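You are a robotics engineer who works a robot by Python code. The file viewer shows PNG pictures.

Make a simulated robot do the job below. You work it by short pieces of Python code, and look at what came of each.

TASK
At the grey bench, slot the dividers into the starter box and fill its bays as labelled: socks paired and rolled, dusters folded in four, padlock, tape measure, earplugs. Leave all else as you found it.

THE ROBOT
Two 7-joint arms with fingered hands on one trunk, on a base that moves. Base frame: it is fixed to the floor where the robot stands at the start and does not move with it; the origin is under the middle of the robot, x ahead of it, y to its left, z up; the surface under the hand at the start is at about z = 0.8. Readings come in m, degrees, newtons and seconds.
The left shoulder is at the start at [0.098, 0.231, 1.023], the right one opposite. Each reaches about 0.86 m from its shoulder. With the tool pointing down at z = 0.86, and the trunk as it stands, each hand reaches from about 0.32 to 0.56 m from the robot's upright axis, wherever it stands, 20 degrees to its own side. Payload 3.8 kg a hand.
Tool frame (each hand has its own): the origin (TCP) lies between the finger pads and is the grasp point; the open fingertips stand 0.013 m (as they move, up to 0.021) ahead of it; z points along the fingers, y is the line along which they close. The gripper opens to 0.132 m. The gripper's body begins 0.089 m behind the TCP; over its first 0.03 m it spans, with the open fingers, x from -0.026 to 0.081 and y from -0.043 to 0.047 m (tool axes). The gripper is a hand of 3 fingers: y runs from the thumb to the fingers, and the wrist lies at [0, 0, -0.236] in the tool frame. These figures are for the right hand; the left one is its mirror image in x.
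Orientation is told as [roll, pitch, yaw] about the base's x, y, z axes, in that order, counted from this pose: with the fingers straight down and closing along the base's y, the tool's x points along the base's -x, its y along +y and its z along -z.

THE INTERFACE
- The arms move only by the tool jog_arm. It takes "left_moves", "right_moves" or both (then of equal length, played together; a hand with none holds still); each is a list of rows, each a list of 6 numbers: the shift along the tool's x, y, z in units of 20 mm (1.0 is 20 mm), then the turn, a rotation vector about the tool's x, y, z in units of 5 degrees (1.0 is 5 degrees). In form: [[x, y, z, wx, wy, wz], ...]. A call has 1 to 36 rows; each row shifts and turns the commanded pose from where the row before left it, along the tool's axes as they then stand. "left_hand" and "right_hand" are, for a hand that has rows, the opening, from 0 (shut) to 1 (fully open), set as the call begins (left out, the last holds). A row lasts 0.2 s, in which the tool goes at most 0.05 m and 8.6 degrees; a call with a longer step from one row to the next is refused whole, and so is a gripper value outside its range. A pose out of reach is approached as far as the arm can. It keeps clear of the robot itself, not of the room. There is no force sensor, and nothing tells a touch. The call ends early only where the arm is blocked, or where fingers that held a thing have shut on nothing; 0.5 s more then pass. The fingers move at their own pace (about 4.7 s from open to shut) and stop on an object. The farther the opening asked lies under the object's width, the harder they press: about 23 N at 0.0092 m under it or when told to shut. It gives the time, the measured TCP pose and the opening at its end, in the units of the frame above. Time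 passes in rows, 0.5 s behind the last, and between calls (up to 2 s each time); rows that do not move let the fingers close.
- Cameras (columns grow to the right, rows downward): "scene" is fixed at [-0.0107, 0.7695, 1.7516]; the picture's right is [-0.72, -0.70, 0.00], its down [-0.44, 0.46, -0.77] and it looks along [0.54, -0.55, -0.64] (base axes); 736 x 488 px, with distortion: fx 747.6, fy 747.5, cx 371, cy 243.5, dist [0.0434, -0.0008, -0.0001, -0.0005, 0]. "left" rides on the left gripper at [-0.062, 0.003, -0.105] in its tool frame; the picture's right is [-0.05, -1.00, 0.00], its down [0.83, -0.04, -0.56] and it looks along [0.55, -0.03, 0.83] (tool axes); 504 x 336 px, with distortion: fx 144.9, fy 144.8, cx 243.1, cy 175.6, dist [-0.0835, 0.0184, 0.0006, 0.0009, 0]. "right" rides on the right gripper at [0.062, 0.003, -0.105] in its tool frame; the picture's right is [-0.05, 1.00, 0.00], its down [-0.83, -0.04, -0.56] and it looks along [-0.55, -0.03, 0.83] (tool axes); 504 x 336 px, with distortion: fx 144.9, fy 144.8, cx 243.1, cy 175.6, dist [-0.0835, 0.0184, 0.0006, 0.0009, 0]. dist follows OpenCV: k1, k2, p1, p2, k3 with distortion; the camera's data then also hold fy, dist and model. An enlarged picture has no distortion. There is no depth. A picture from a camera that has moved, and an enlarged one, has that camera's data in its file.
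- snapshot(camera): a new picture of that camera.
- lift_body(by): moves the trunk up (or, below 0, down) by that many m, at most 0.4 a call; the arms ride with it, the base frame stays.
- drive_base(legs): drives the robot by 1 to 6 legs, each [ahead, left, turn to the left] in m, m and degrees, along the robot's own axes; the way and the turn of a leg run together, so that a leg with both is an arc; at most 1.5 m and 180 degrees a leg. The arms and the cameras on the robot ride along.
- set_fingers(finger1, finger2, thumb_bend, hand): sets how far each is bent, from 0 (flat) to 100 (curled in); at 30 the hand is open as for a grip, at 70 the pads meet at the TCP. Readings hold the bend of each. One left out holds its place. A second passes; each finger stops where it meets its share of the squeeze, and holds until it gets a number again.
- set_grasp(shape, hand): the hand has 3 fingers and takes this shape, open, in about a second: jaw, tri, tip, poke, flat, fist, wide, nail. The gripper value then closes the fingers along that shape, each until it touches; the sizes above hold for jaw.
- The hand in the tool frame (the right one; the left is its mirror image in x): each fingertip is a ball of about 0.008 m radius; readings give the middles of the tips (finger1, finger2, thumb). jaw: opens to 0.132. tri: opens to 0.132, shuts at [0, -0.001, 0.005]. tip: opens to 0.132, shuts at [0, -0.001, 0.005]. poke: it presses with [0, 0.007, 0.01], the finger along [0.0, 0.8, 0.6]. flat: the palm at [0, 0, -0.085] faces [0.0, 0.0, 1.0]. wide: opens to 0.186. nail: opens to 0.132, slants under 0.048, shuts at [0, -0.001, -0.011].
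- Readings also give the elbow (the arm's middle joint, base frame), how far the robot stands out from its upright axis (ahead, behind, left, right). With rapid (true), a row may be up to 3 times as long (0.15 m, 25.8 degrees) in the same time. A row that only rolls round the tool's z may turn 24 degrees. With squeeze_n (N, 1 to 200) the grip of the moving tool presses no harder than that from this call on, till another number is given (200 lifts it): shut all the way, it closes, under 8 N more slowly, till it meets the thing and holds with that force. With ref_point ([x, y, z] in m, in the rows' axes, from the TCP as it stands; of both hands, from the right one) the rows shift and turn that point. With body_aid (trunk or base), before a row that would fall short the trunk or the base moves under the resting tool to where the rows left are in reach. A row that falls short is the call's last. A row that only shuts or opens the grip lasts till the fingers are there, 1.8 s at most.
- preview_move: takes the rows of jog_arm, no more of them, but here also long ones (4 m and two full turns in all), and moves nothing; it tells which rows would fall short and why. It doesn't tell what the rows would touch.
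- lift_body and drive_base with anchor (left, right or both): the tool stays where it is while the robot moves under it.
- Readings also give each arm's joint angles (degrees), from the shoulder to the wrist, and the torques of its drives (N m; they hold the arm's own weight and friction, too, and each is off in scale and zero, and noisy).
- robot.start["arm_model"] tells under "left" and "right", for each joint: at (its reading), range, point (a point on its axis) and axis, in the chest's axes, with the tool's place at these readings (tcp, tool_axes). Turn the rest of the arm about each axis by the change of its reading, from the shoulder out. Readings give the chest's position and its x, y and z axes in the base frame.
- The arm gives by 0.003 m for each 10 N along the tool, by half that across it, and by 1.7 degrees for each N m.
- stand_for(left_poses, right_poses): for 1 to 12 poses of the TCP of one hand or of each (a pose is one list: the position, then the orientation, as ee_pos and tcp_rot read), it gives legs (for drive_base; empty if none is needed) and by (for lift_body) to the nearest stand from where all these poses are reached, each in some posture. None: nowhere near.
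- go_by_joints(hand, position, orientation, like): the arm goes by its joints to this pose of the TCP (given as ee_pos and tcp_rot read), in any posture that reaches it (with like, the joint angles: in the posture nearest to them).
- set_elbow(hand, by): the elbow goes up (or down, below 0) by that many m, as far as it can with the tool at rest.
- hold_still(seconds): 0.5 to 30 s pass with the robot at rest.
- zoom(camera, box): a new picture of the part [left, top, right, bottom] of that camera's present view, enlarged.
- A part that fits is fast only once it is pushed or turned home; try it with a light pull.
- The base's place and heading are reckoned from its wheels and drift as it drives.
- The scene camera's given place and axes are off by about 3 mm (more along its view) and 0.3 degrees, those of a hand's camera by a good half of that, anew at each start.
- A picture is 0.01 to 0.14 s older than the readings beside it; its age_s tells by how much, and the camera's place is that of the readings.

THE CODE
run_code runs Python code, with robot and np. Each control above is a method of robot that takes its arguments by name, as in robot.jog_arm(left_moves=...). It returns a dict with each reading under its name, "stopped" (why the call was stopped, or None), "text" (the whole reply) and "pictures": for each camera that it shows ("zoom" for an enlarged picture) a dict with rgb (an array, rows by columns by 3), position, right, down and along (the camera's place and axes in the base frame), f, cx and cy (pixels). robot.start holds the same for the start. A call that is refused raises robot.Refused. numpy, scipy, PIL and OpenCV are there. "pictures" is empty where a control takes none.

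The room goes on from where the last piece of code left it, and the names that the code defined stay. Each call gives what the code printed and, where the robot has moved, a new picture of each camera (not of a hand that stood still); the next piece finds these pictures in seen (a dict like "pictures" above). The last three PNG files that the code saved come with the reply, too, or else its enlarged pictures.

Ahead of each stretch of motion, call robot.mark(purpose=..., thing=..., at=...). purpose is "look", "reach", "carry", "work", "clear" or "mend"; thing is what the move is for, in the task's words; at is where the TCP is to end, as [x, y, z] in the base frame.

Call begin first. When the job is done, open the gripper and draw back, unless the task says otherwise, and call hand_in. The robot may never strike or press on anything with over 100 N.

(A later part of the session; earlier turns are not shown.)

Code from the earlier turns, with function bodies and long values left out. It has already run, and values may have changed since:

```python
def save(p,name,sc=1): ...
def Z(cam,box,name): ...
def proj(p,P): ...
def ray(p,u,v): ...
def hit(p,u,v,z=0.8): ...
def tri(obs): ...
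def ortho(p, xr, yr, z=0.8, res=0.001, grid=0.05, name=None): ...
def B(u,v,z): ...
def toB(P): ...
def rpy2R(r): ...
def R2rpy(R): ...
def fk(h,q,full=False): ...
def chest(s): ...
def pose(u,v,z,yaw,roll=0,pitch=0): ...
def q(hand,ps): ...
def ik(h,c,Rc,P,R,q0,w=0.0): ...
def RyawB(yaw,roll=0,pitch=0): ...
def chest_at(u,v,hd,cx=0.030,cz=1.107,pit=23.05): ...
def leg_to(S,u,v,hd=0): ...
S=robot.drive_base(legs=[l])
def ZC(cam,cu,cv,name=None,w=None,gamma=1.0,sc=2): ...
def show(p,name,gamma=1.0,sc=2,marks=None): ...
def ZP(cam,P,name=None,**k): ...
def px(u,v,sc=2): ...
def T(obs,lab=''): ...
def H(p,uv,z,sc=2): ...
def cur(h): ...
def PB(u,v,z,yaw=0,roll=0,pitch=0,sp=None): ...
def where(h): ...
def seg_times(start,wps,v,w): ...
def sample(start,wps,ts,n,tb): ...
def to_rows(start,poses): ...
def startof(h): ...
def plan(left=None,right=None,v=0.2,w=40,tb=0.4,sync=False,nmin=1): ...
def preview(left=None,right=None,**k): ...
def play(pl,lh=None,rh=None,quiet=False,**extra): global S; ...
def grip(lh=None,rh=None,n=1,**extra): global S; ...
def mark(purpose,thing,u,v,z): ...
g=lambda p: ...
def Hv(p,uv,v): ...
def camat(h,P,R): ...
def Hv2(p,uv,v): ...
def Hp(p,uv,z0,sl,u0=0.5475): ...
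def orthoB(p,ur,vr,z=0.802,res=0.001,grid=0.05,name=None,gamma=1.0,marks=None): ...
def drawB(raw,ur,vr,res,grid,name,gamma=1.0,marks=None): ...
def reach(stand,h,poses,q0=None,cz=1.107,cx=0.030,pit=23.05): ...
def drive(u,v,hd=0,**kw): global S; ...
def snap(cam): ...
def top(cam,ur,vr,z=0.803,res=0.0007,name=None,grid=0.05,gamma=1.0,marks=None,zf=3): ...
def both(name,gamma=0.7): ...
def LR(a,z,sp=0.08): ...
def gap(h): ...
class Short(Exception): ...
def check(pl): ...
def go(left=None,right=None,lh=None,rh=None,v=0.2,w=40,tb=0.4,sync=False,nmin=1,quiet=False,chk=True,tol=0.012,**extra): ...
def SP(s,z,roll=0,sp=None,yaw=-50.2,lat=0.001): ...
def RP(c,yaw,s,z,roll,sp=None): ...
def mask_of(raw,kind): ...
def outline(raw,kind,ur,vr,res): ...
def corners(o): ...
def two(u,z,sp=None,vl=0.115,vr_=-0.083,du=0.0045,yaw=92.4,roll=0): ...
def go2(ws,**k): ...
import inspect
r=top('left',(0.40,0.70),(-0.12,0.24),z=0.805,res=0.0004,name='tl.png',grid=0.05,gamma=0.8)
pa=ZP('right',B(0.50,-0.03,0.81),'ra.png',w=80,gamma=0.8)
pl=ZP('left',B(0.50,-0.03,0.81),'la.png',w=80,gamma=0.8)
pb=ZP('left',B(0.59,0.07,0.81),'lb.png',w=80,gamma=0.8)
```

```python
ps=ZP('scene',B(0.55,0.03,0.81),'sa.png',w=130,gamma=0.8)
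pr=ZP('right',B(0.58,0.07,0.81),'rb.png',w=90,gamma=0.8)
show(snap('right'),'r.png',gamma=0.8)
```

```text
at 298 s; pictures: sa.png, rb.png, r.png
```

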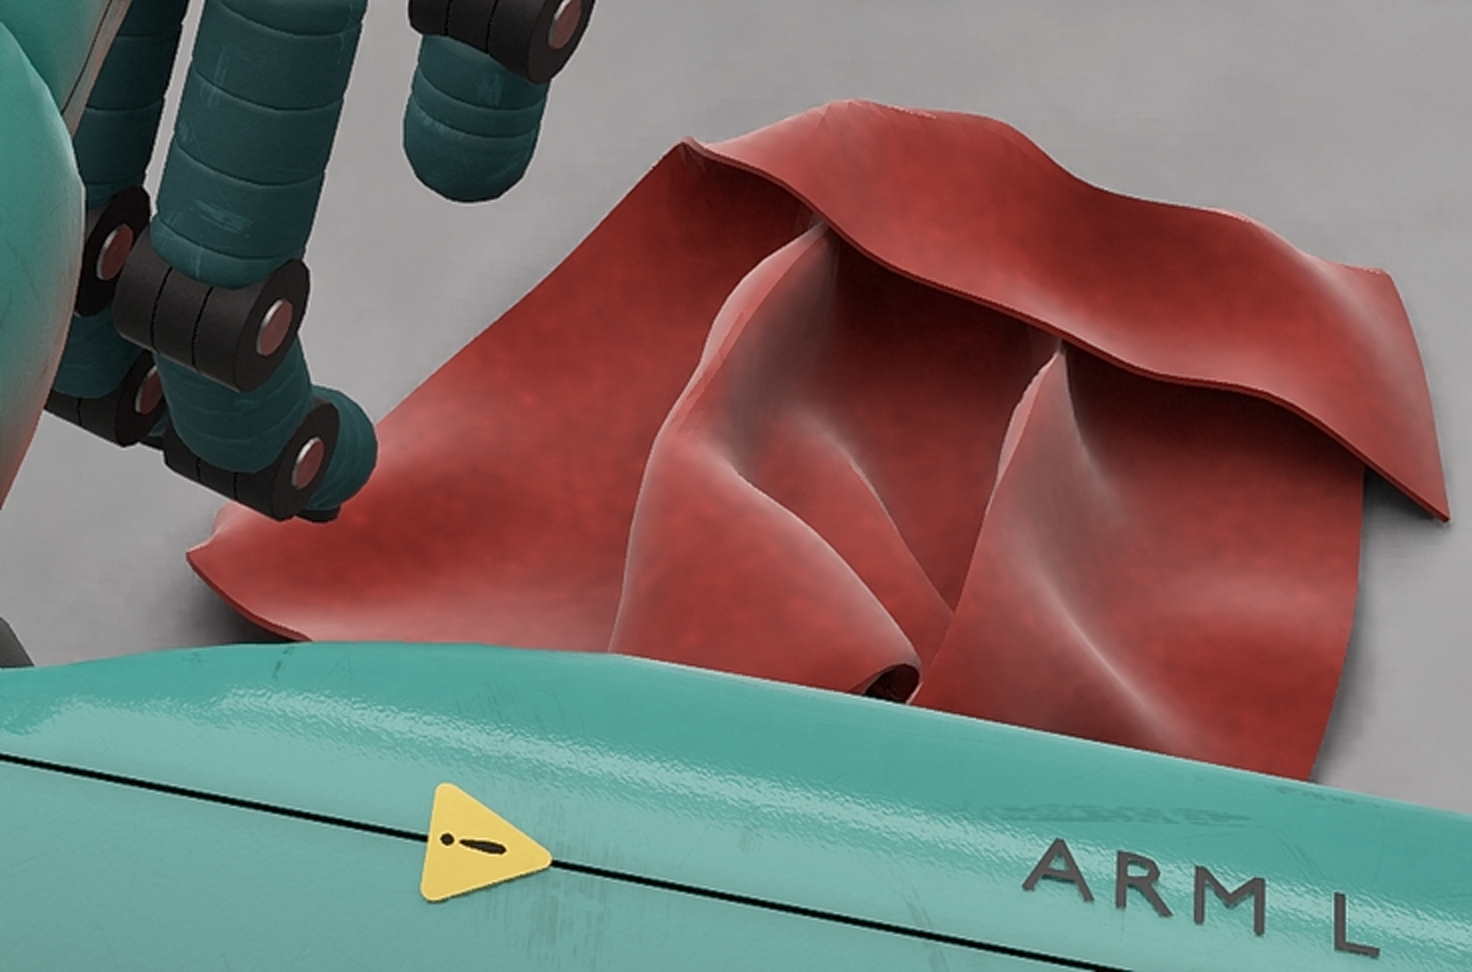

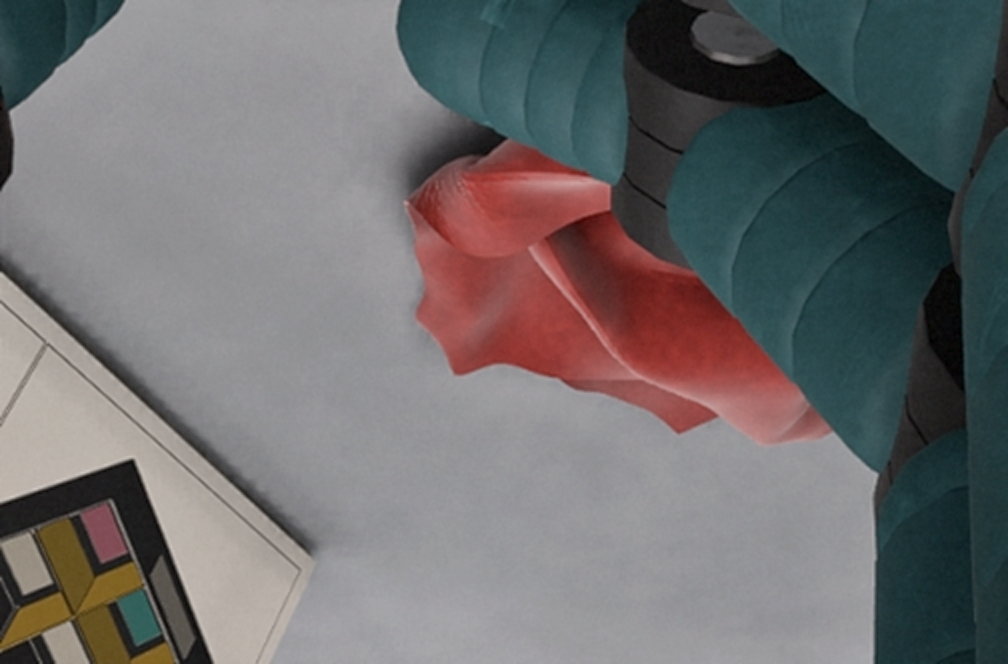

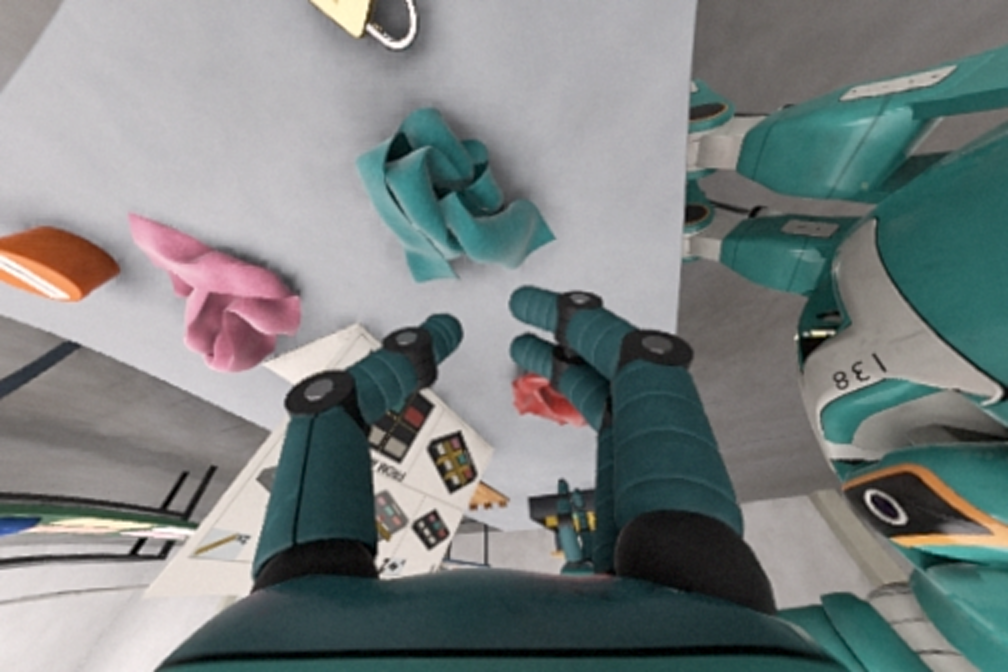

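```python
for lab,s,l in [('A',(1447,520),(379,504)),('foldend',(1388,272),(667,367)),('ridge',(1062,338),(444,265)),('bump',(1275,398),(440,400))]:
    T([(ps,*s),(pl,*l)],lab)
T([(ps,188,553),(pb,433,157),(pr,457,374)],'B1')
T([(ps,220,510),(pb,560,107),(pr,418,315)],'B2')
print(S['robot x, y, heading'], S['left_joint angles'], S['right_joint angles'])
for bu in (-0.04,-0.08,-0.12):
    print(bu)
    print(' R',reach((bu,0.02,0),'right',[PB(0.36,0.0,1.07,0),PB(0.36,-0.06,0.9,0),PB(0.36,0.07,0.82,0),PB(0.34,-0.04,0.81,90,roll=-45),PB(0.30,-0.04,0.80,90,roll=-45),PB(0.40,-0.04,1.10,90,roll=-10)]))
    print(' L',reach((bu,0.02,0),'left',[PB(0.57,0.0,1.07,0),PB(0.57,-0.06,0.9,0),PB(0.57,0.07,0.82,0),PB(0.34,0.05,0.81,90,roll=-45),PB(0.30,0.05,0.80,90,roll=-45),PB(0.40,0.05,1.10,90,roll=-10)]))
```

```text
A [ 0.2704 -0.1753  0.7198] [array([  30.5, -155.1]), array([-102.2,  -37. ])]
foldend [ 0.3378 -0.3009  0.6866] [array([  -0.7, -172.2]), array([-150.9,  -21. ])]
ridge [ 0.4002 -0.1864  0.689 ] [array([ 25.1, -96.6]), array([-78.1, -19.3])]
bump [ 0.3328 -0.1931  0.7089] [array([  25. , -128.2]), array([-95.7, -27.8])]
B1 [0.5411 0.1296 0.9011] [array([  30.8, -278.5]), array([-436.5,  342.9]), array([-92.2, -37.5])]
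B2 [0.5493 0.1064 0.8842] [array([  18.1, -263.1]), array([-448.5,  325.5]), array([-80.7, -18.9])]
[0.0902, 0.042, 12.2] [111.0, 57.4, -71.7, 108.1, -81.1, 91.6, -13.8] [118.7, 102.5, -88.5, 121.4, 113.6, -72.3, -118.6]
-0.04
 R [(0, 0, [153, 50, -99, 104, 130, -80, -14]), (0, 0, [138, 55, -110, 120, 108, -62, -6]), (0, 0, [129, 29, -106, 102, 103, -58, 4]), (0, 0, [138, 15, -130, 140, 41, -81, -10]), (0, 0, [161, -15, -136, 142, 44, -63, 23]), (0, 0, [155, 57, -100, 106, 122, -81, -106])]
 L [(0, 0, [133, 16, -74, 23, -82, 106, -52]), (0, 0, [120, 6, -77, 23, -86, 91, -48]), (0, 0, [106, 32, -79, 59, -89, 83, -40]), (0, 0, [97, 30, -96, 137, -152, 112, 127]), (0, 0, [105, 22, -106, 140, -146, 113, 144]), (0, 0, [121, 44, -51, 102, -81, 113, 88])]
-0.08
 R [(0, 0, [146, 49, -94, 96, 125, -86, -17]), (0, 0, [131, 55, -103, 112, 107, -68, -12]), (0, 0, [125, 29, -103, 94, 103, -63, -4]), (0, 0, [132, 25, -127, 136, 37, -81, -24]), (0, 0, [129, 20, -126, 140, 38, -89, -18]), (0, 0, [142, 55, -85, 98, 113, -91, -107])]
 L [(20, 3, [133, 11, -72, 11, -86, 103, -60]), (19, 3, [121, 2, -87, 11, -75, 87, -56]), (10, 1, [110, 6, -31, 4, -135, 87, -71]), (0, 0, [88, 34, -85, 133, -158, 109, 111]), (0, 0, [92, 30, -94, 136, -157, 113, 122]), (0, 0, [121, 42, -52, 94, -85, 113, 80])]
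-0.12
 R [(0, 0, [141, 46, -91, 86, 121, -90, -22]), (0, 0, [127, 53, -99, 103, 106, -72, -18]), (0, 0, [122, 28, -100, 85, 103, -67, -12]), (0, 0, [126, 34, -122, 131, 35, -79, -37]), (0, 0, [124, 30, -122, 135, 35, -87, -31]), (0, 0, [133, 51, -75, 88, 105, -98, -112])]
 L [(42, 6, [132, 12, -71, 11, -89, 100, -62]), (41, 6, [121, 3, -86, 11, -78, 84, -57]), (13, 2, [111, 12, -87, 11, -78, 81, -68]), (0, 0, [125, 30, -118, 127, -141, 81, 141]), (0, 0, [123, 26, -118, 131, -142, 88, 147]), (0, 0, [132, 46, -72, 85, -77, 100, 70])]
at 298 s; pictures: none, as the robot has not moved
```

```python
def T2(obs,lab=''):
    return T([(p,(u+0.5)/2-0.5,(v+0.5)/2-0.5) for p,u,v in obs],lab)
for lab,s,l in [('A',(1447,520),(379,504)),('foldend',(1388,272),(667,367)),('ridge',(1062,338),(444,265)),('bump',(1275,398),(440,400))]:
    T2([(ps,*s),(pl,*l)],lab)
T2([(ps,188,553),(pb,433,157),(pr,457,374)],'B1')
T2([(ps,220,510),(pb,560,107),(pr,418,315)],'B2')
```

```text
A [ 0.4634 -0.0281  0.7994] [array([ 2.4, -3.3]), array([-3.2, -1.7])]
foldend [ 0.4928 -0.0674  0.7993] [array([ 1.7, -2.9]), array([-3.1, -1.2])]
ridge [ 0.5196 -0.0106  0.8222] [array([ 1.3, -1.4]), array([-1.7, -0.9])]
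bump [ 0.4913 -0.0247  0.8119] [array([ 0.8, -0.8]), array([-0.8, -0.4])]
B1 [0.6078 0.0845 0.8136] [array([9.5, 3.6]), array([-10.4,  16.4]), array([-9.6,  2.4])]
B2 [0.6138 0.0668 0.8009] [array([9.8, 5.7]), array([-8.3, 14.5]), array([-9.5,  3.3])]
at 298 s; pictures: none, as the robot has not moved
```

```python
mark('mend','red duster',0.486,-0.041,0.86)
drive(-0.04,0.021,0)
print(where('left'),where('right'),S['robot x, y, heading'])
go(left=[PB(0.583,0.064,0.865,78)],right=[PB(0.484,-0.041,0.865,-10)],lh=0.28,rh=0.28)
print(where('left'),where('right'))
r=top('left',(0.50,0.68),(-0.03,0.17),z=0.806,res=0.0003,name='tl.png',grid=0.02,gamma=0.8)
r=top('right',(0.41,0.59),(-0.14,0.06),z=0.806,res=0.0003,name='tr.png',grid=0.02,gamma=0.8)
```

```text
base [-0.0444  0.0231] 0.3 None t 299.6
[ 0.4199  0.1245  0.941   0.1    -0.1     0.6   ] [  0.3842  -0.2663   0.9706   0.     -14.9     70.7   ] [-0.0484, 0.0128, 13.0]
left [ 0.5831  0.0636  0.8642 -0.     -0.2    77.9   ] err mm [ 0.1 -0.4 -0.8] deg [ 0.2 -0.  -0.1] grip 0.0367 t 302.9
right [  0.4841  -0.0407   0.8645   0.       0.2    -10.    ] err mm [ 0.1  0.3 -0.5] deg [ 0.   0.2 -0. ] grip 0.0375 t 302.9
[ 0.5831  0.0636  0.8642 -0.     -0.2    77.9   ] [  0.4841  -0.0407   0.8645   0.       0.2    -10.    ]
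at 303 s; pictures: scene, right, left, tl.png, tr.png
```

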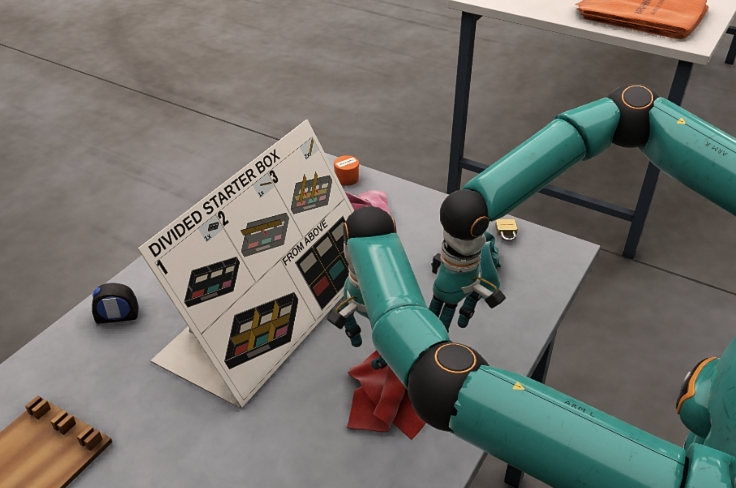

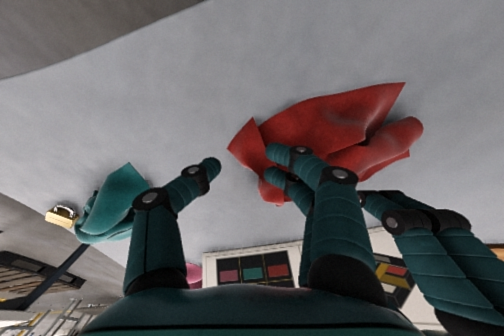

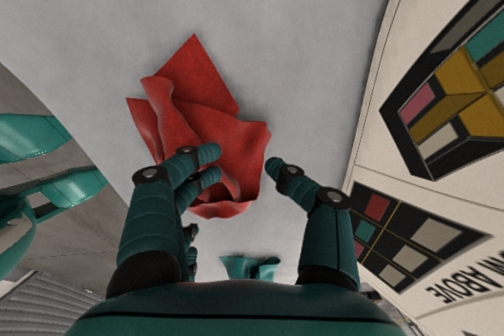

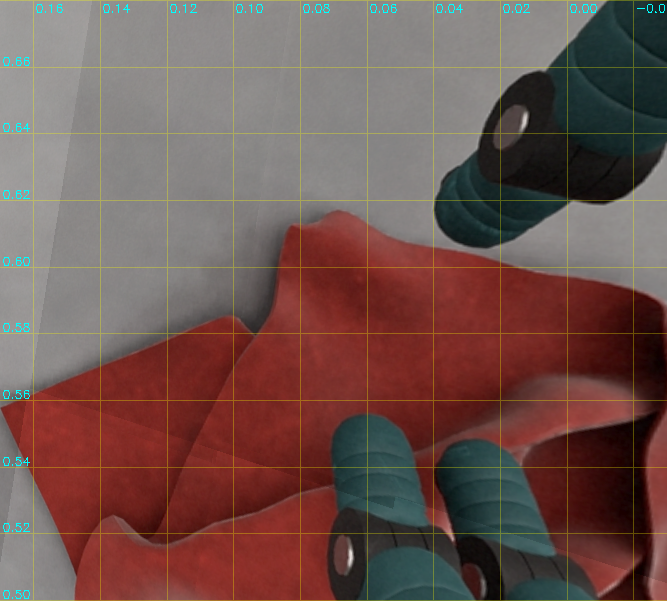

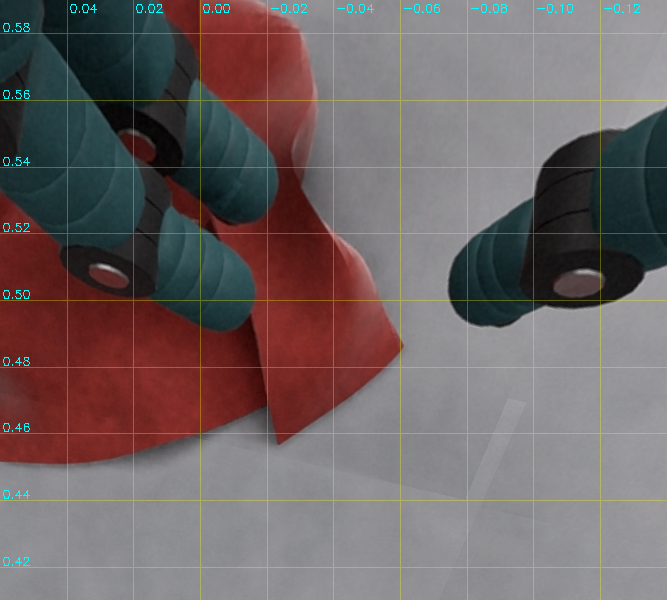

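```python
mark('reach','red duster',0.479,-0.036,0.817)
go(left=[PB(0.584,0.066,0.812,78)],right=[PB(0.479,-0.036,0.817,-10)],v=0.1)
grip(lh=0,rh=0)
print(gap('left'),gap('right'))
mark('work','red duster',0.47,-0.03,0.87)
go(left=[PB(0.587,0.06,0.87,60)],right=[PB(0.465,-0.03,0.87,-5)],v=0.12)
print(gap('left'),gap('right'))
both('b.png')
```

```text
left [ 0.5834  0.0656  0.8147  0.1    -0.2    77.9   ] err mm [-0.6 -0.4  2.7] deg [ 0.2  0.1 -0.1] grip 0.037 t 304.4
right [  0.4792  -0.0353   0.8169   0.       0.2    -10.    ] err mm [ 0.2  0.7 -0.1] deg [ 0.   0.2 -0. ] grip 0.0375 t 304.4
left [ 0.5842  0.065   0.8143 -0.2    -0.1    77.9   ] grip 0.0 [71.0, 71.0, 70.0] None
right [  0.4793  -0.0354   0.8174   0.1      0.2    -10.    ] grip 0.0 [72.0, 71.0, 70.0] None
[0.0121 0.011 ] [0.0096 0.012 ]
left [ 0.587   0.0597  0.8697  0.      0.1    59.9   ] err mm [-0.  -0.3 -0.3] deg [-0.1  0.1 -0.1] grip 0.0 t 308.5
right [ 0.4655 -0.0296  0.8701 -0.2     0.2    -4.9   ] err mm [0.5 0.4 0.1] deg [-0.2  0.2  0.1] grip 0.0 t 308.5
[0.0121 0.011 ] [0.0029 0.0101]
at 309 s; pictures: scene, right, left, b.png
```

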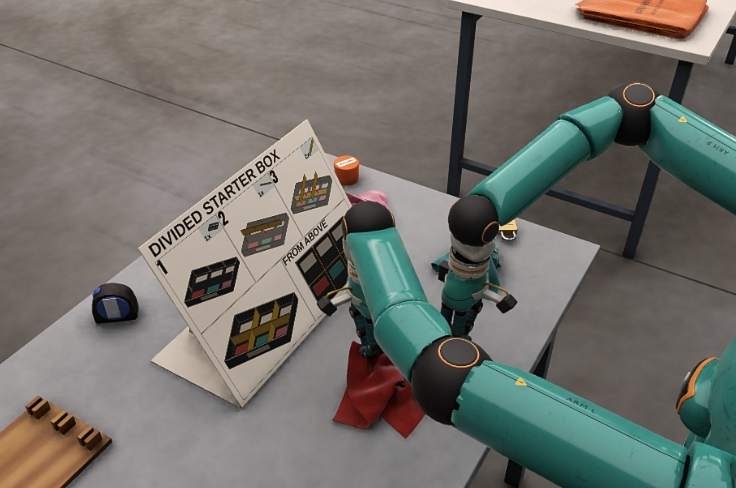

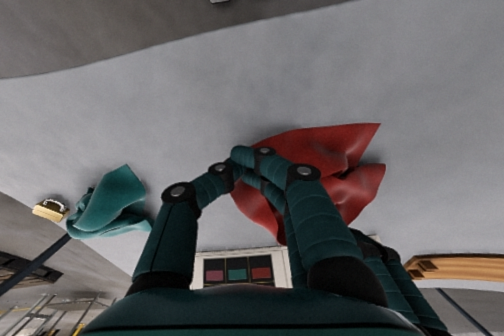

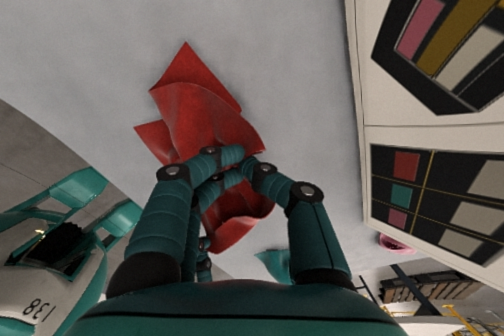

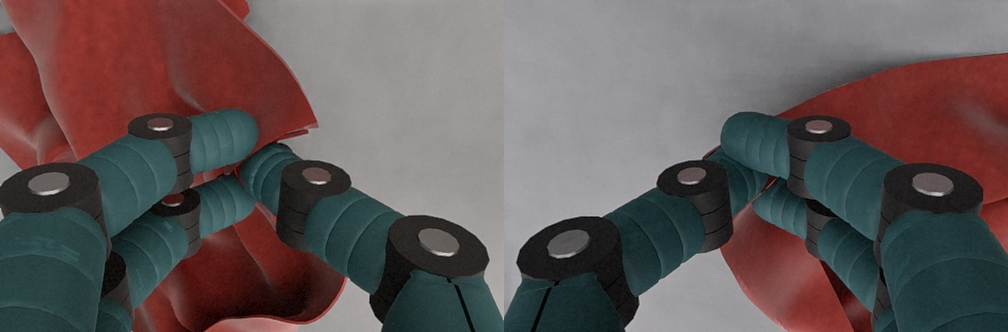

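```python
ZP('right',B(0.4655,-0.0296,0.86),'a.png',w=110,gamma=0.7)
ZP('left',B(0.587,0.0597,0.86),'b.png',w=110,gamma=0.7)
ZP('scene',B(0.52,0.03,0.85),'c.png',w=160,gamma=0.7)
print(S['right_fingertips'],S['left_fingertips'])
```

```text
[[0.0121, -0.0021, 0.0023], [-0.0128, 0.0051, 0.0062], [-0.0002, -0.005, 0.0041]] [[-0.0119, 0.0069, 0.0041], [0.0118, 0.0058, 0.0065], [0.0006, -0.0052, 0.0036]]
at 309 s; pictures: a.png, b.png, c.png
```

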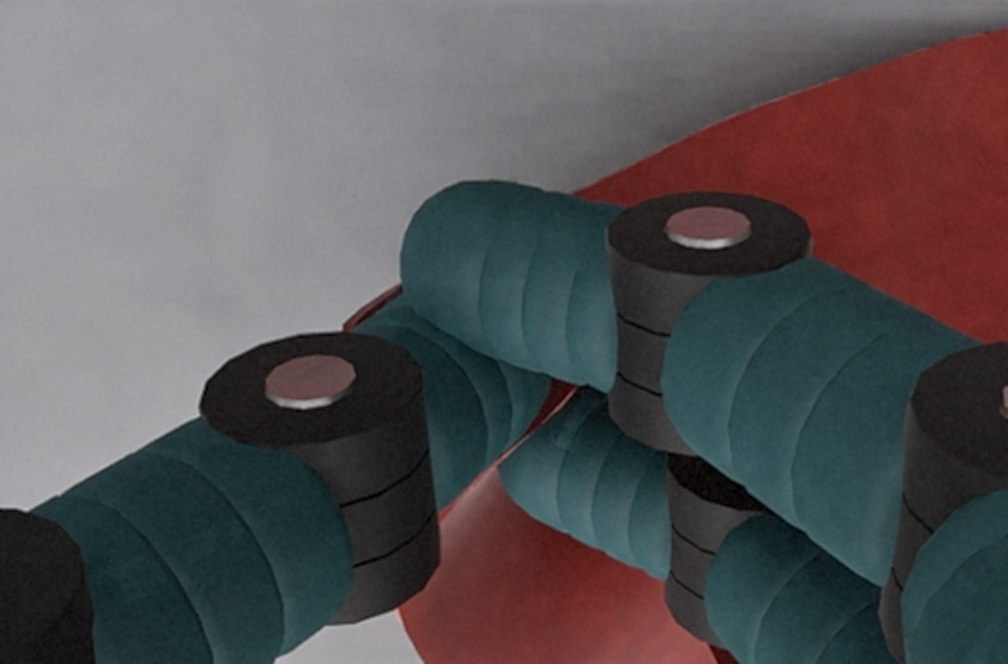

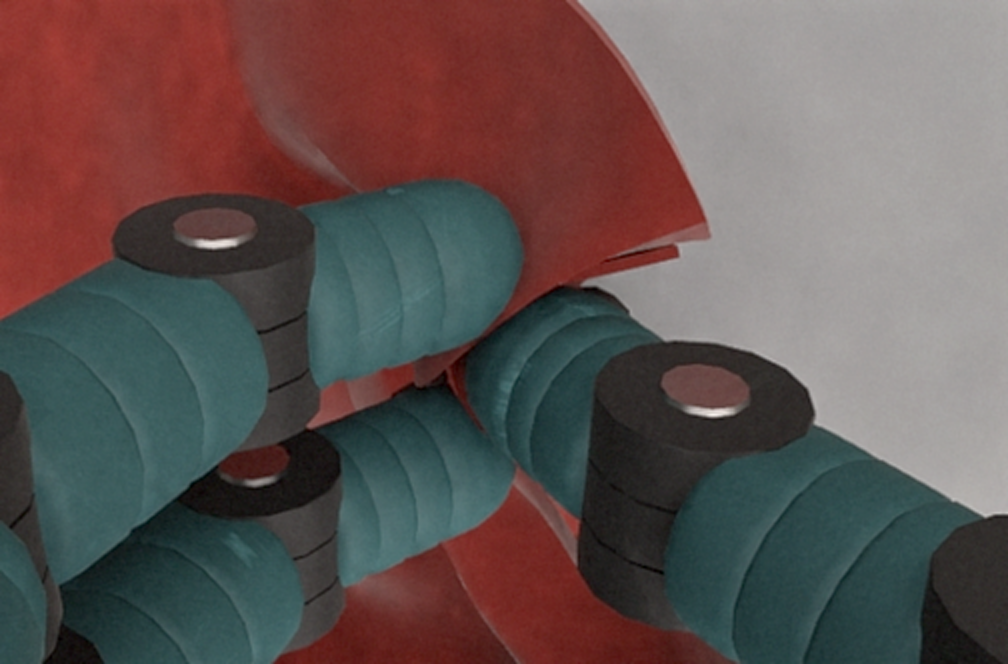

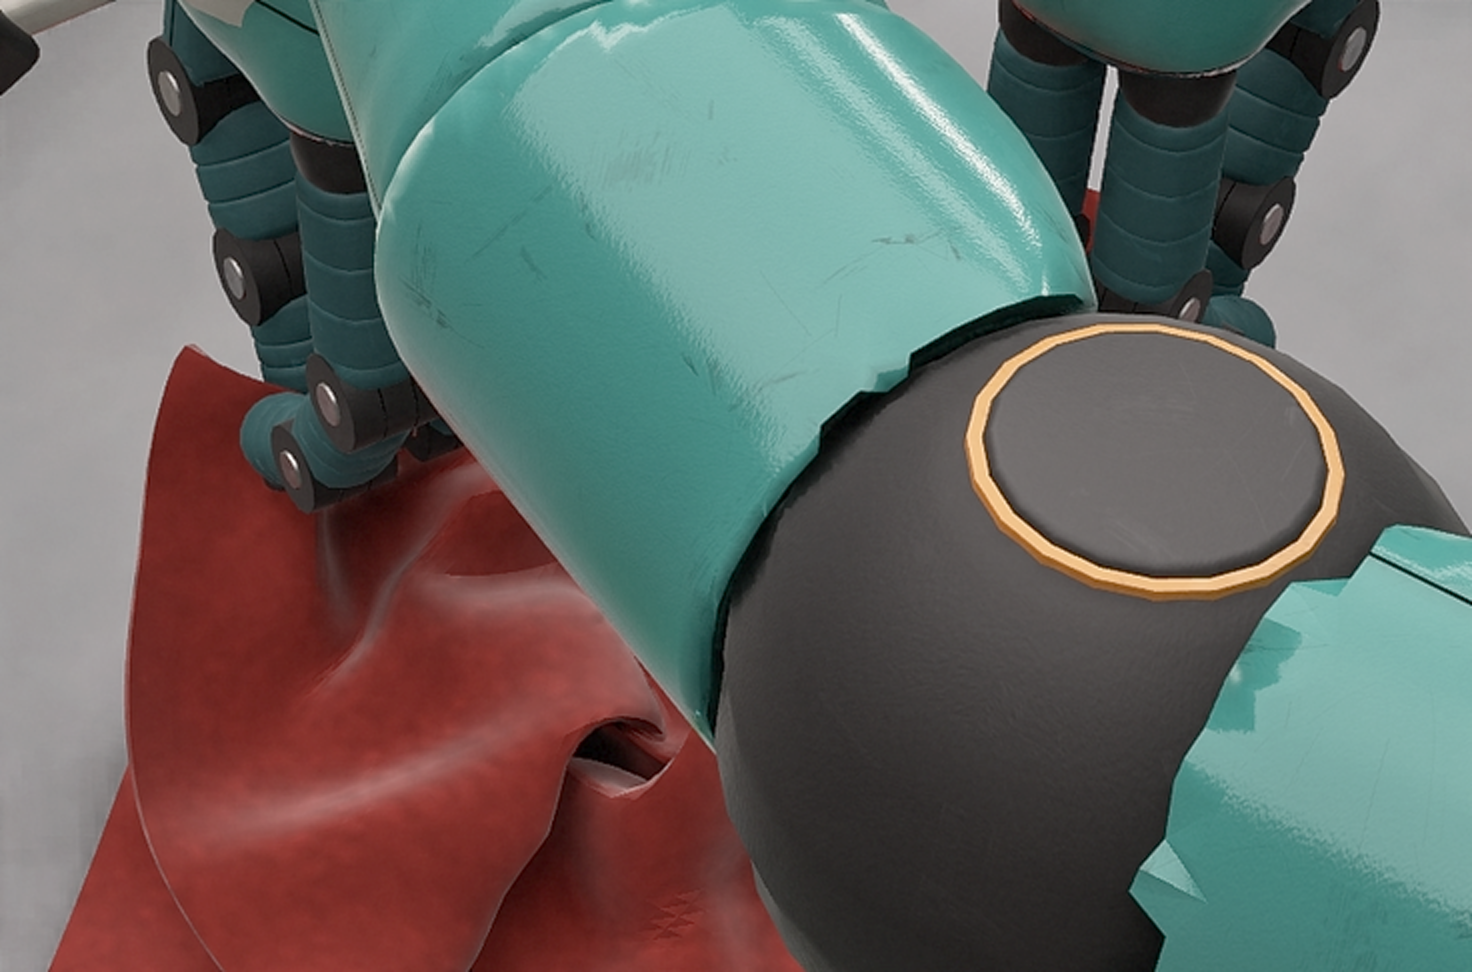

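```python
mark('work','red duster',0.35,-0.06,1.06)
go(left=[PB(0.605,0.01,0.97,25),PB(0.56,-0.06,1.06,0)],right=[PB(0.42,-0.035,0.97,0),PB(0.35,-0.06,1.06,0)],v=0.15,sync=True)
print(gap('left'),gap('right'))
both('b.png')
ZP('scene',B(0.45,-0.06,0.93),'c.png',w=300,gamma=0.7)
```

```text
Traceback (most recent call last):
  File "code112", line 2, in <module>
    go(left=[PB(0.605,0.01,0.97,25),PB(0.56,-0.06,1.06,0)],right=[PB(0.42,-0.035,0.97,0),PB(0.35,-0.06,1.06,0)],v=0.15,sync=True)
    ~~^^^^^^^^^^^^^^^^^^^^^^^^^^^^^^^^^^^^^^^^^^^^^^^^^^^^^^^^^^^^^^^^^^^^^^^^^^^^^^^^^^^^^^^^^^^^^^^^^^^^^^^^^^^^^^^^^^^^^^^^^^^
  File "code71", line 9, in go
    if chk: check(pl)
            ~~~~~^^^^
  File "code71", line 6, in check
    if 'every row is in reach' not in r['text']: raise Short(r['text'])
                                                 ^^^^^^^^^^^^^^^^^^^^^^
Short: left hand would fall short: row 6, 8, 9, 10 (row 6: the arm is stretched; short by 0.011 m and 3.0 degrees; no clear posture reaches the last pose from here; it does with the base 0.2 m ahead and 0.0 to the left; it does with the tool turned by [-8.0, -13.0, 0.0] degrees about the base axes; with body_aid the robot looks for a place from which the rows are in reach)
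left fingertips at the last pose, as now bent (base frame): [[0.57, 0.073, 1.055], [0.547, 0.067, 1.054], [0.561, 0.059, 1.055]]
right fingertips at the last pose, as now bent (base frame): [[0.345, 0.014, 1.058], [0.366, 0.026, 1.054], [0.357, 0.013, 1.056]]
at 309 s; pictures: scene
```

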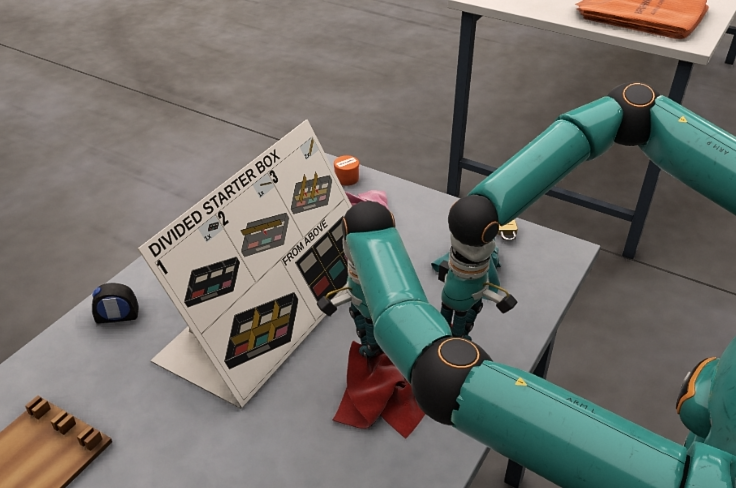

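```python
L=[PB(0.585,0.05,0.97,25,pitch=-5),PB(0.555,0.04,1.06,0,pitch=-8)]
R=[PB(0.405,0.0,0.97,0),PB(0.345,0.04,1.06,0)]
print(preview(left=L+[PB(0.555,0.19,0.88,0,pitch=-8),PB(0.555,0.06,0.825,0,pitch=-8)],right=R+[PB(0.345,0.19,0.88,0),PB(0.345,0.06,0.825,0)],sync=True))
mark('work','red duster',0.345,0.04,1.06)
go(left=L,right=R,v=0.15,sync=True)
print(gap('left'),gap('right'))
both('b.png')
ZP('scene',B(0.45,0.04,0.93),'c.png',w=300,gamma=0.7);
```

```text
19 every row is in reach
left fingertips at the last pose, as now bent (base frame): [[0.539, 0.189, 0.822], [0.516, 0.183, 0.817], [0.53, 0.175, 0.821]]
right fingertips at the last pose, as now bent (base frame): [[0.313, 0.13, 0.823], [0.335, 0.142, 0.819], [0.325, 0.13, 0.821]]
None
left [ 0.5545  0.0396  1.0597  0.1    -7.6    -0.1   ] err mm [-0.5 -0.4 -0.3] deg [ 0.1  0.4 -0.1] grip 0.0 t 311.3
right [0.346  0.0396 1.0602 0.1    0.2    0.3   ] err mm [ 1.  -0.4  0.2] deg [0.1 0.2 0.3] grip 0.0 t 311.3
[0.0121 0.011 ] [0.0029 0.0101]
at 312 s; pictures: scene, right, left, b.png, c.png
```

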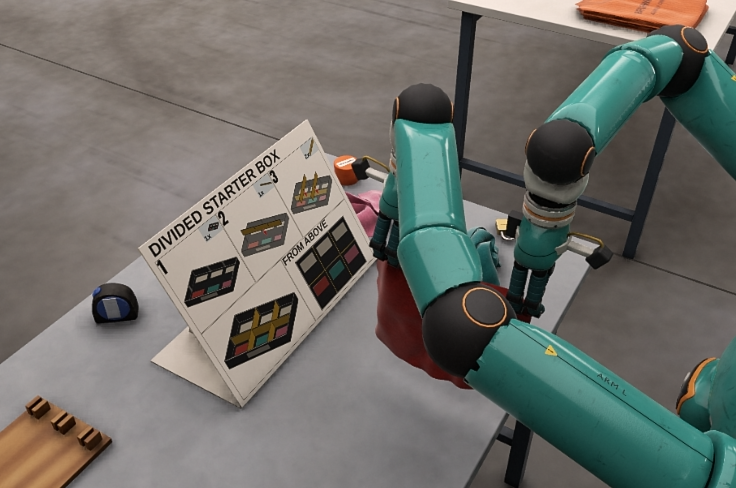

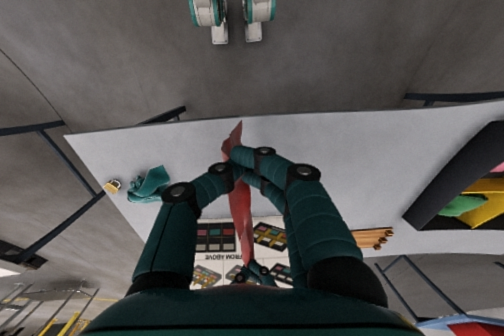

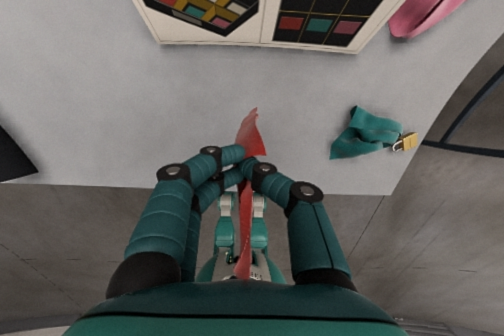

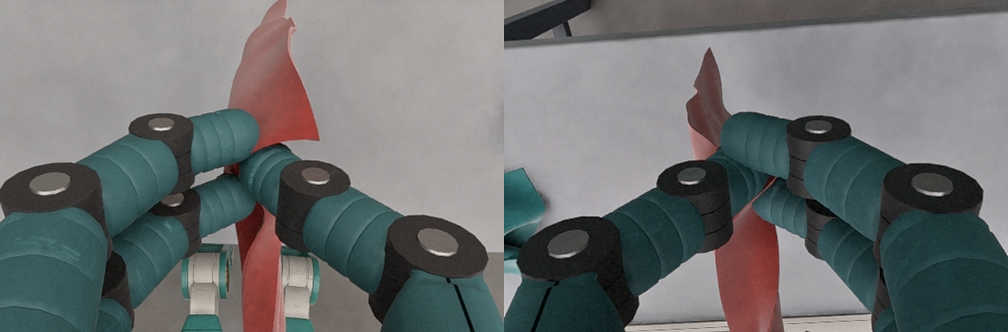

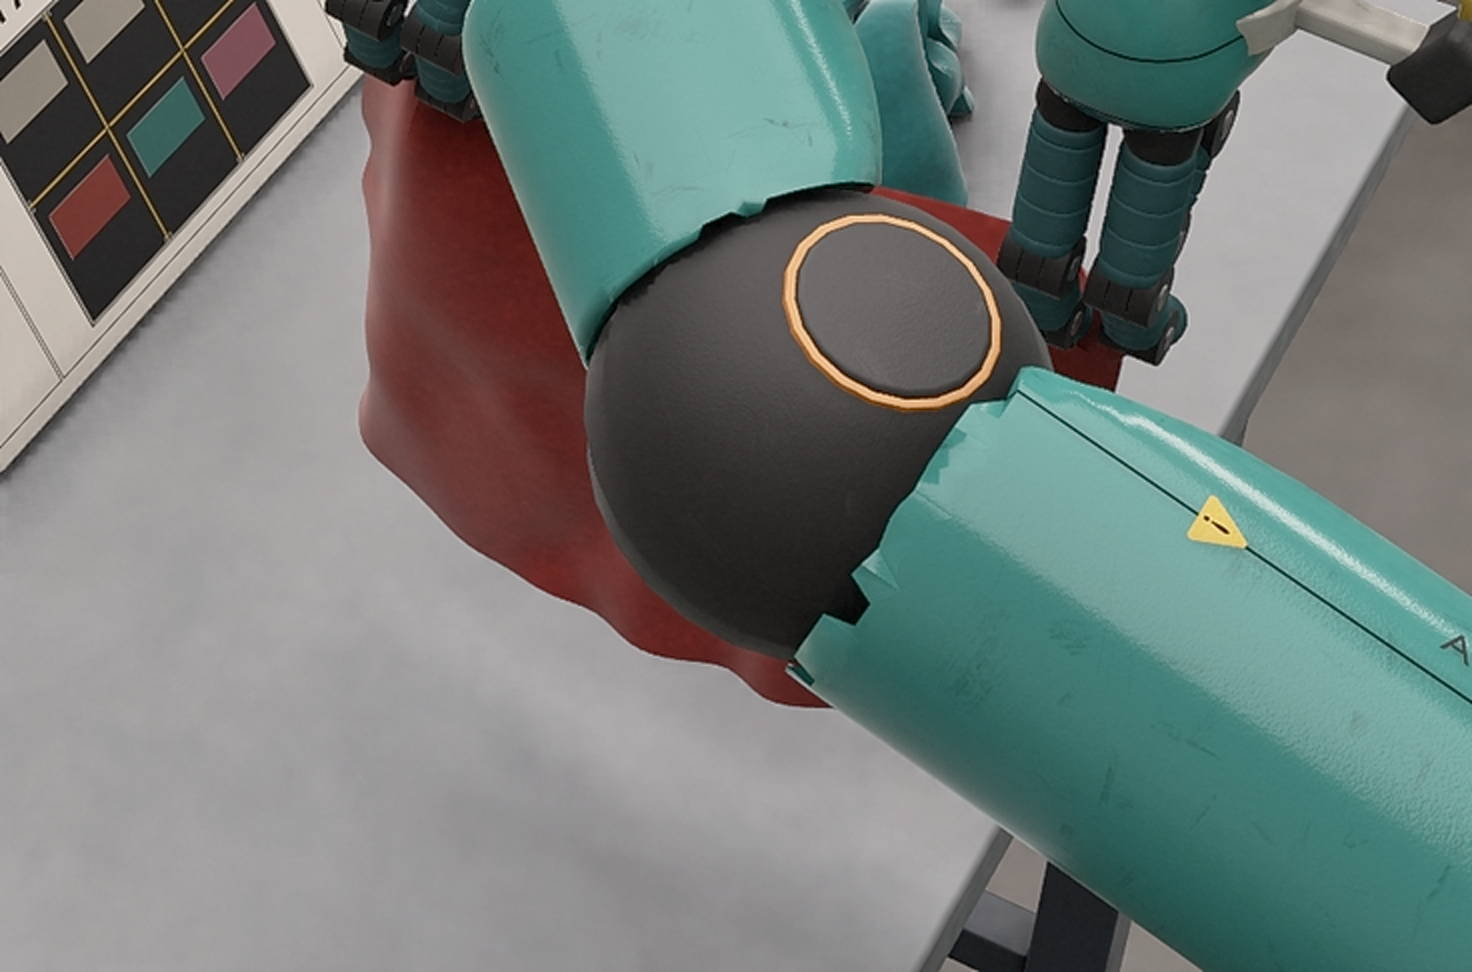

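```python
pc=ZP('scene',B(0.45,0.04,0.93),None,w=300)
for uv in [(362,430),(470,545),(600,615),(650,655),(790,705),(365,80),(1118,385),(880,190),(1010,222)]:
    print(uv,Hv(pc,uv,0.04))
for uv in [(915,971),(1000,830),(1400,110),(1270,360)]:
    print('edge',uv,H(pc,uv,0.80))
r=top('right',(0.25,0.50),(-0.10,0.25),z=0.80,res=0.0005,name='tr.png',grid=0.02,gamma=0.8)
r=top('left',(0.25,0.70),(-0.20,0.30),z=0.80,res=0.0007,name='tl.png',grid=0.05,gamma=0.8)
r=top('scene',(0.25,0.70),(-0.20,0.30),z=0.80,res=0.0007,name='ts.png',grid=0.05,gamma=0.8)
```

```text
(362, 430) [0.4423 0.04   0.7554]
(470, 545) [0.3572 0.04   0.6904]
(600, 615) [0.2648 0.04   0.684 ]
(650, 655) [0.2283 0.04   0.6682]
(790, 705) [0.1411 0.04   0.6873]
(365, 80) [0.4632 0.04   1.0577]
(1118, 385) [0.0623 0.04   1.0505]
(880, 190) [0.1904 0.04   1.1146]
(1010, 222) [0.1326 0.04   1.124 ]
edge (915, 971) [0.3609 0.0787 0.8   ]
edge (1000, 830) [0.36   0.0156 0.8   ]
edge (1400, 110) [ 0.3658 -0.3876  0.8   ]
edge (1270, 360) [ 0.3607 -0.23    0.8   ]
at 314 s; pictures: tr.png, tl.png, ts.png
```

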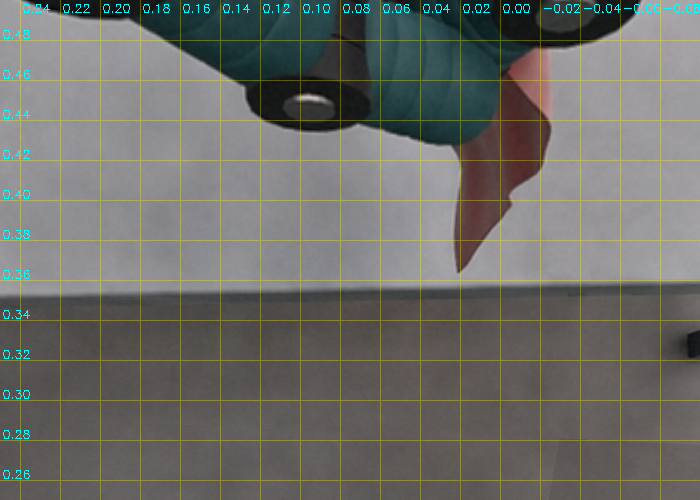

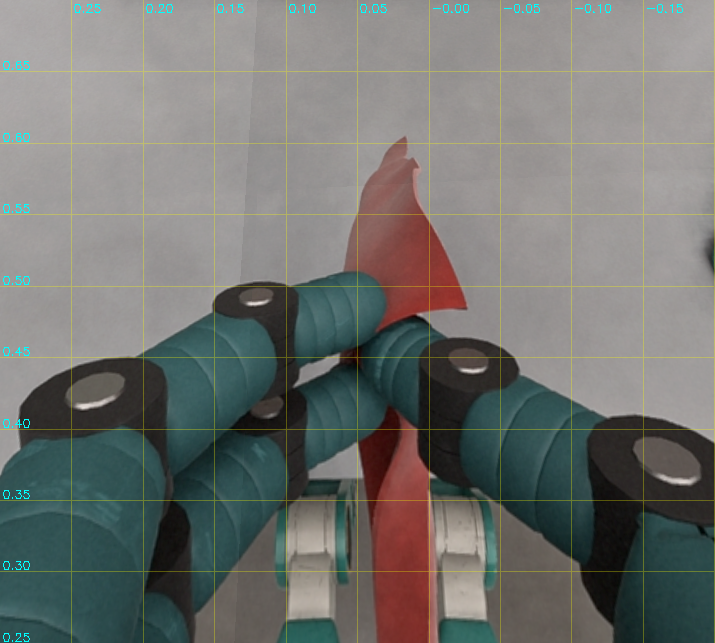

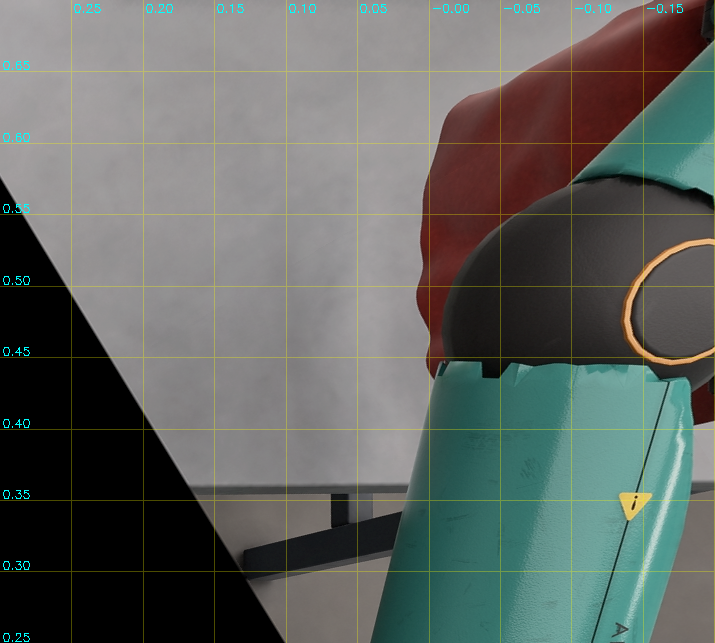

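```python
def nf(v,z,ur=0.318,ul=0.531,sp=None,roll=0):
    return PB(ul,v,z,0,pitch=-8,roll=roll,sp=sp),PB(ur,v,z,0,roll=roll,sp=sp)
def gonf(ws,**k):
    go(left=[w[0] for w in ws],right=[w[1] for w in ws],sync=True,**k)
mark('work','red duster',0.318,0.225,0.885)
gonf([nf(0.055,1.045),nf(0.085,1.02),nf(0.225,0.885)],v=0.12)
print(gap('left'),gap('right'))
r=top('right',(0.28,0.64),(-0.03,0.30),z=0.803,res=0.0005,name='tr.png',grid=0.05,gamma=0.8)
r=top('left',(0.28,0.64),(-0.03,0.30),z=0.803,res=0.0005,name='tl.png',grid=0.05,gamma=0.8)
```

```text
left [ 0.5295  0.2246  0.8856  0.1    -7.6    -0.1   ] err mm [-1.5 -0.4  0.6] deg [ 0.1  0.4 -0.1] grip 0.0 t 317.8
right [0.3191 0.2257 0.8859 0.2    0.4    0.3   ] err mm [1.1 0.7 0.9] deg [0.2 0.4 0.3] grip 0.0 t 317.8
[0.0121 0.011 ] [0.0029 0.0101]
at 318 s; pictures: scene, right, left, tr.png, tl.png
```

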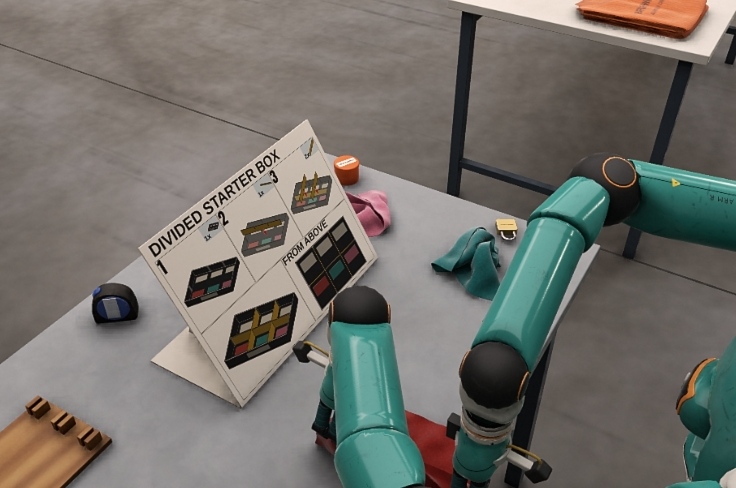

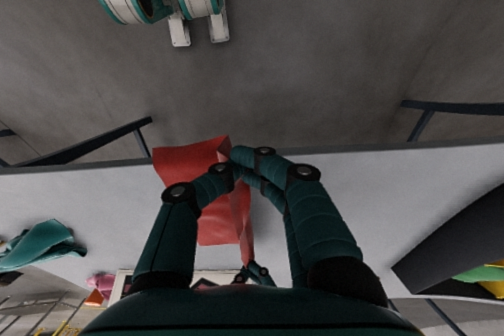

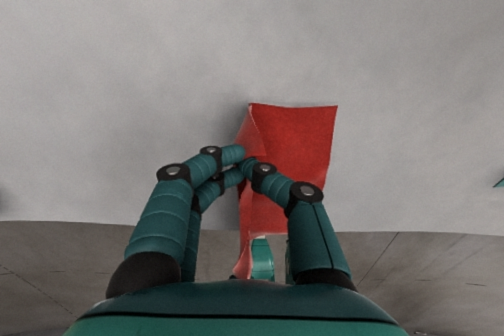

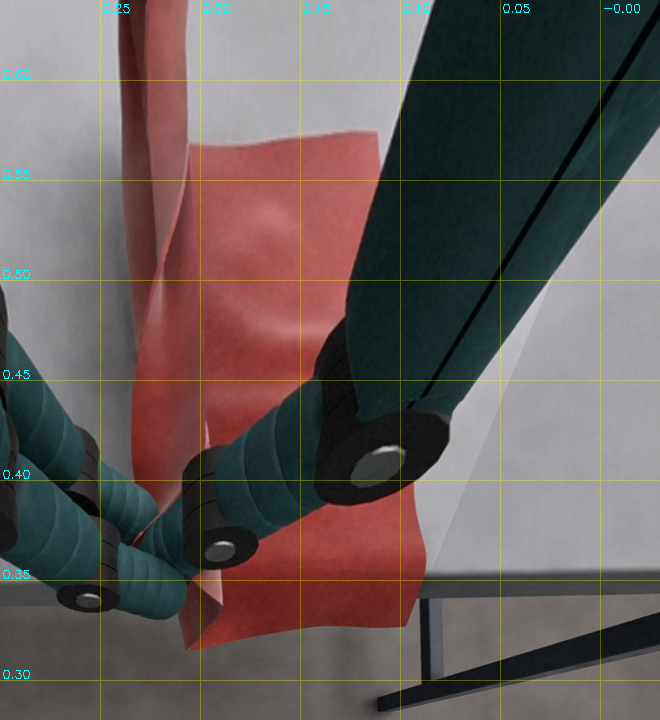

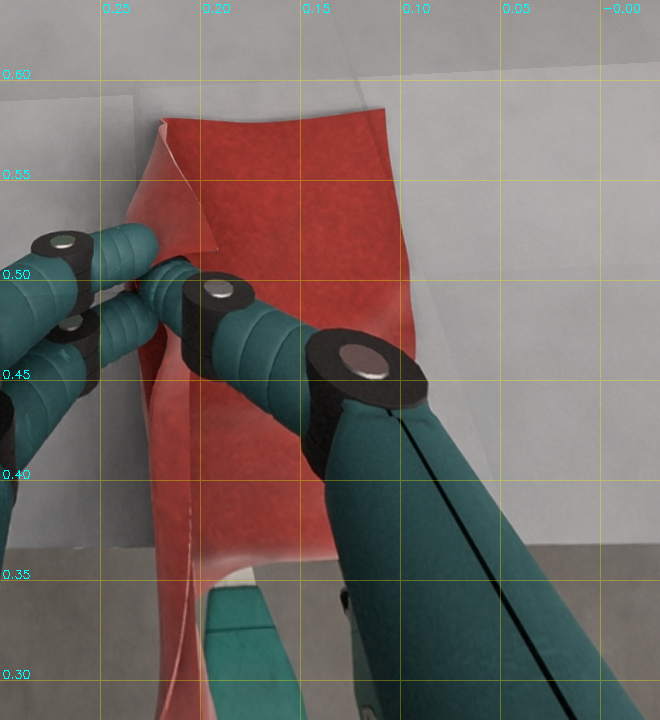

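```python
p1=ZP('left',B(0.55,0.21,0.86),'a.png',w=110,gamma=0.7)
p2=ZP('right',B(0.52,0.21,0.86),'b.png',w=84,gamma=0.7)
p3=ZP('right',B(0.33,0.21,0.86),'c.png',w=110,gamma=0.7)
```

```text
at 318 s; pictures: a.png, b.png, c.png
```

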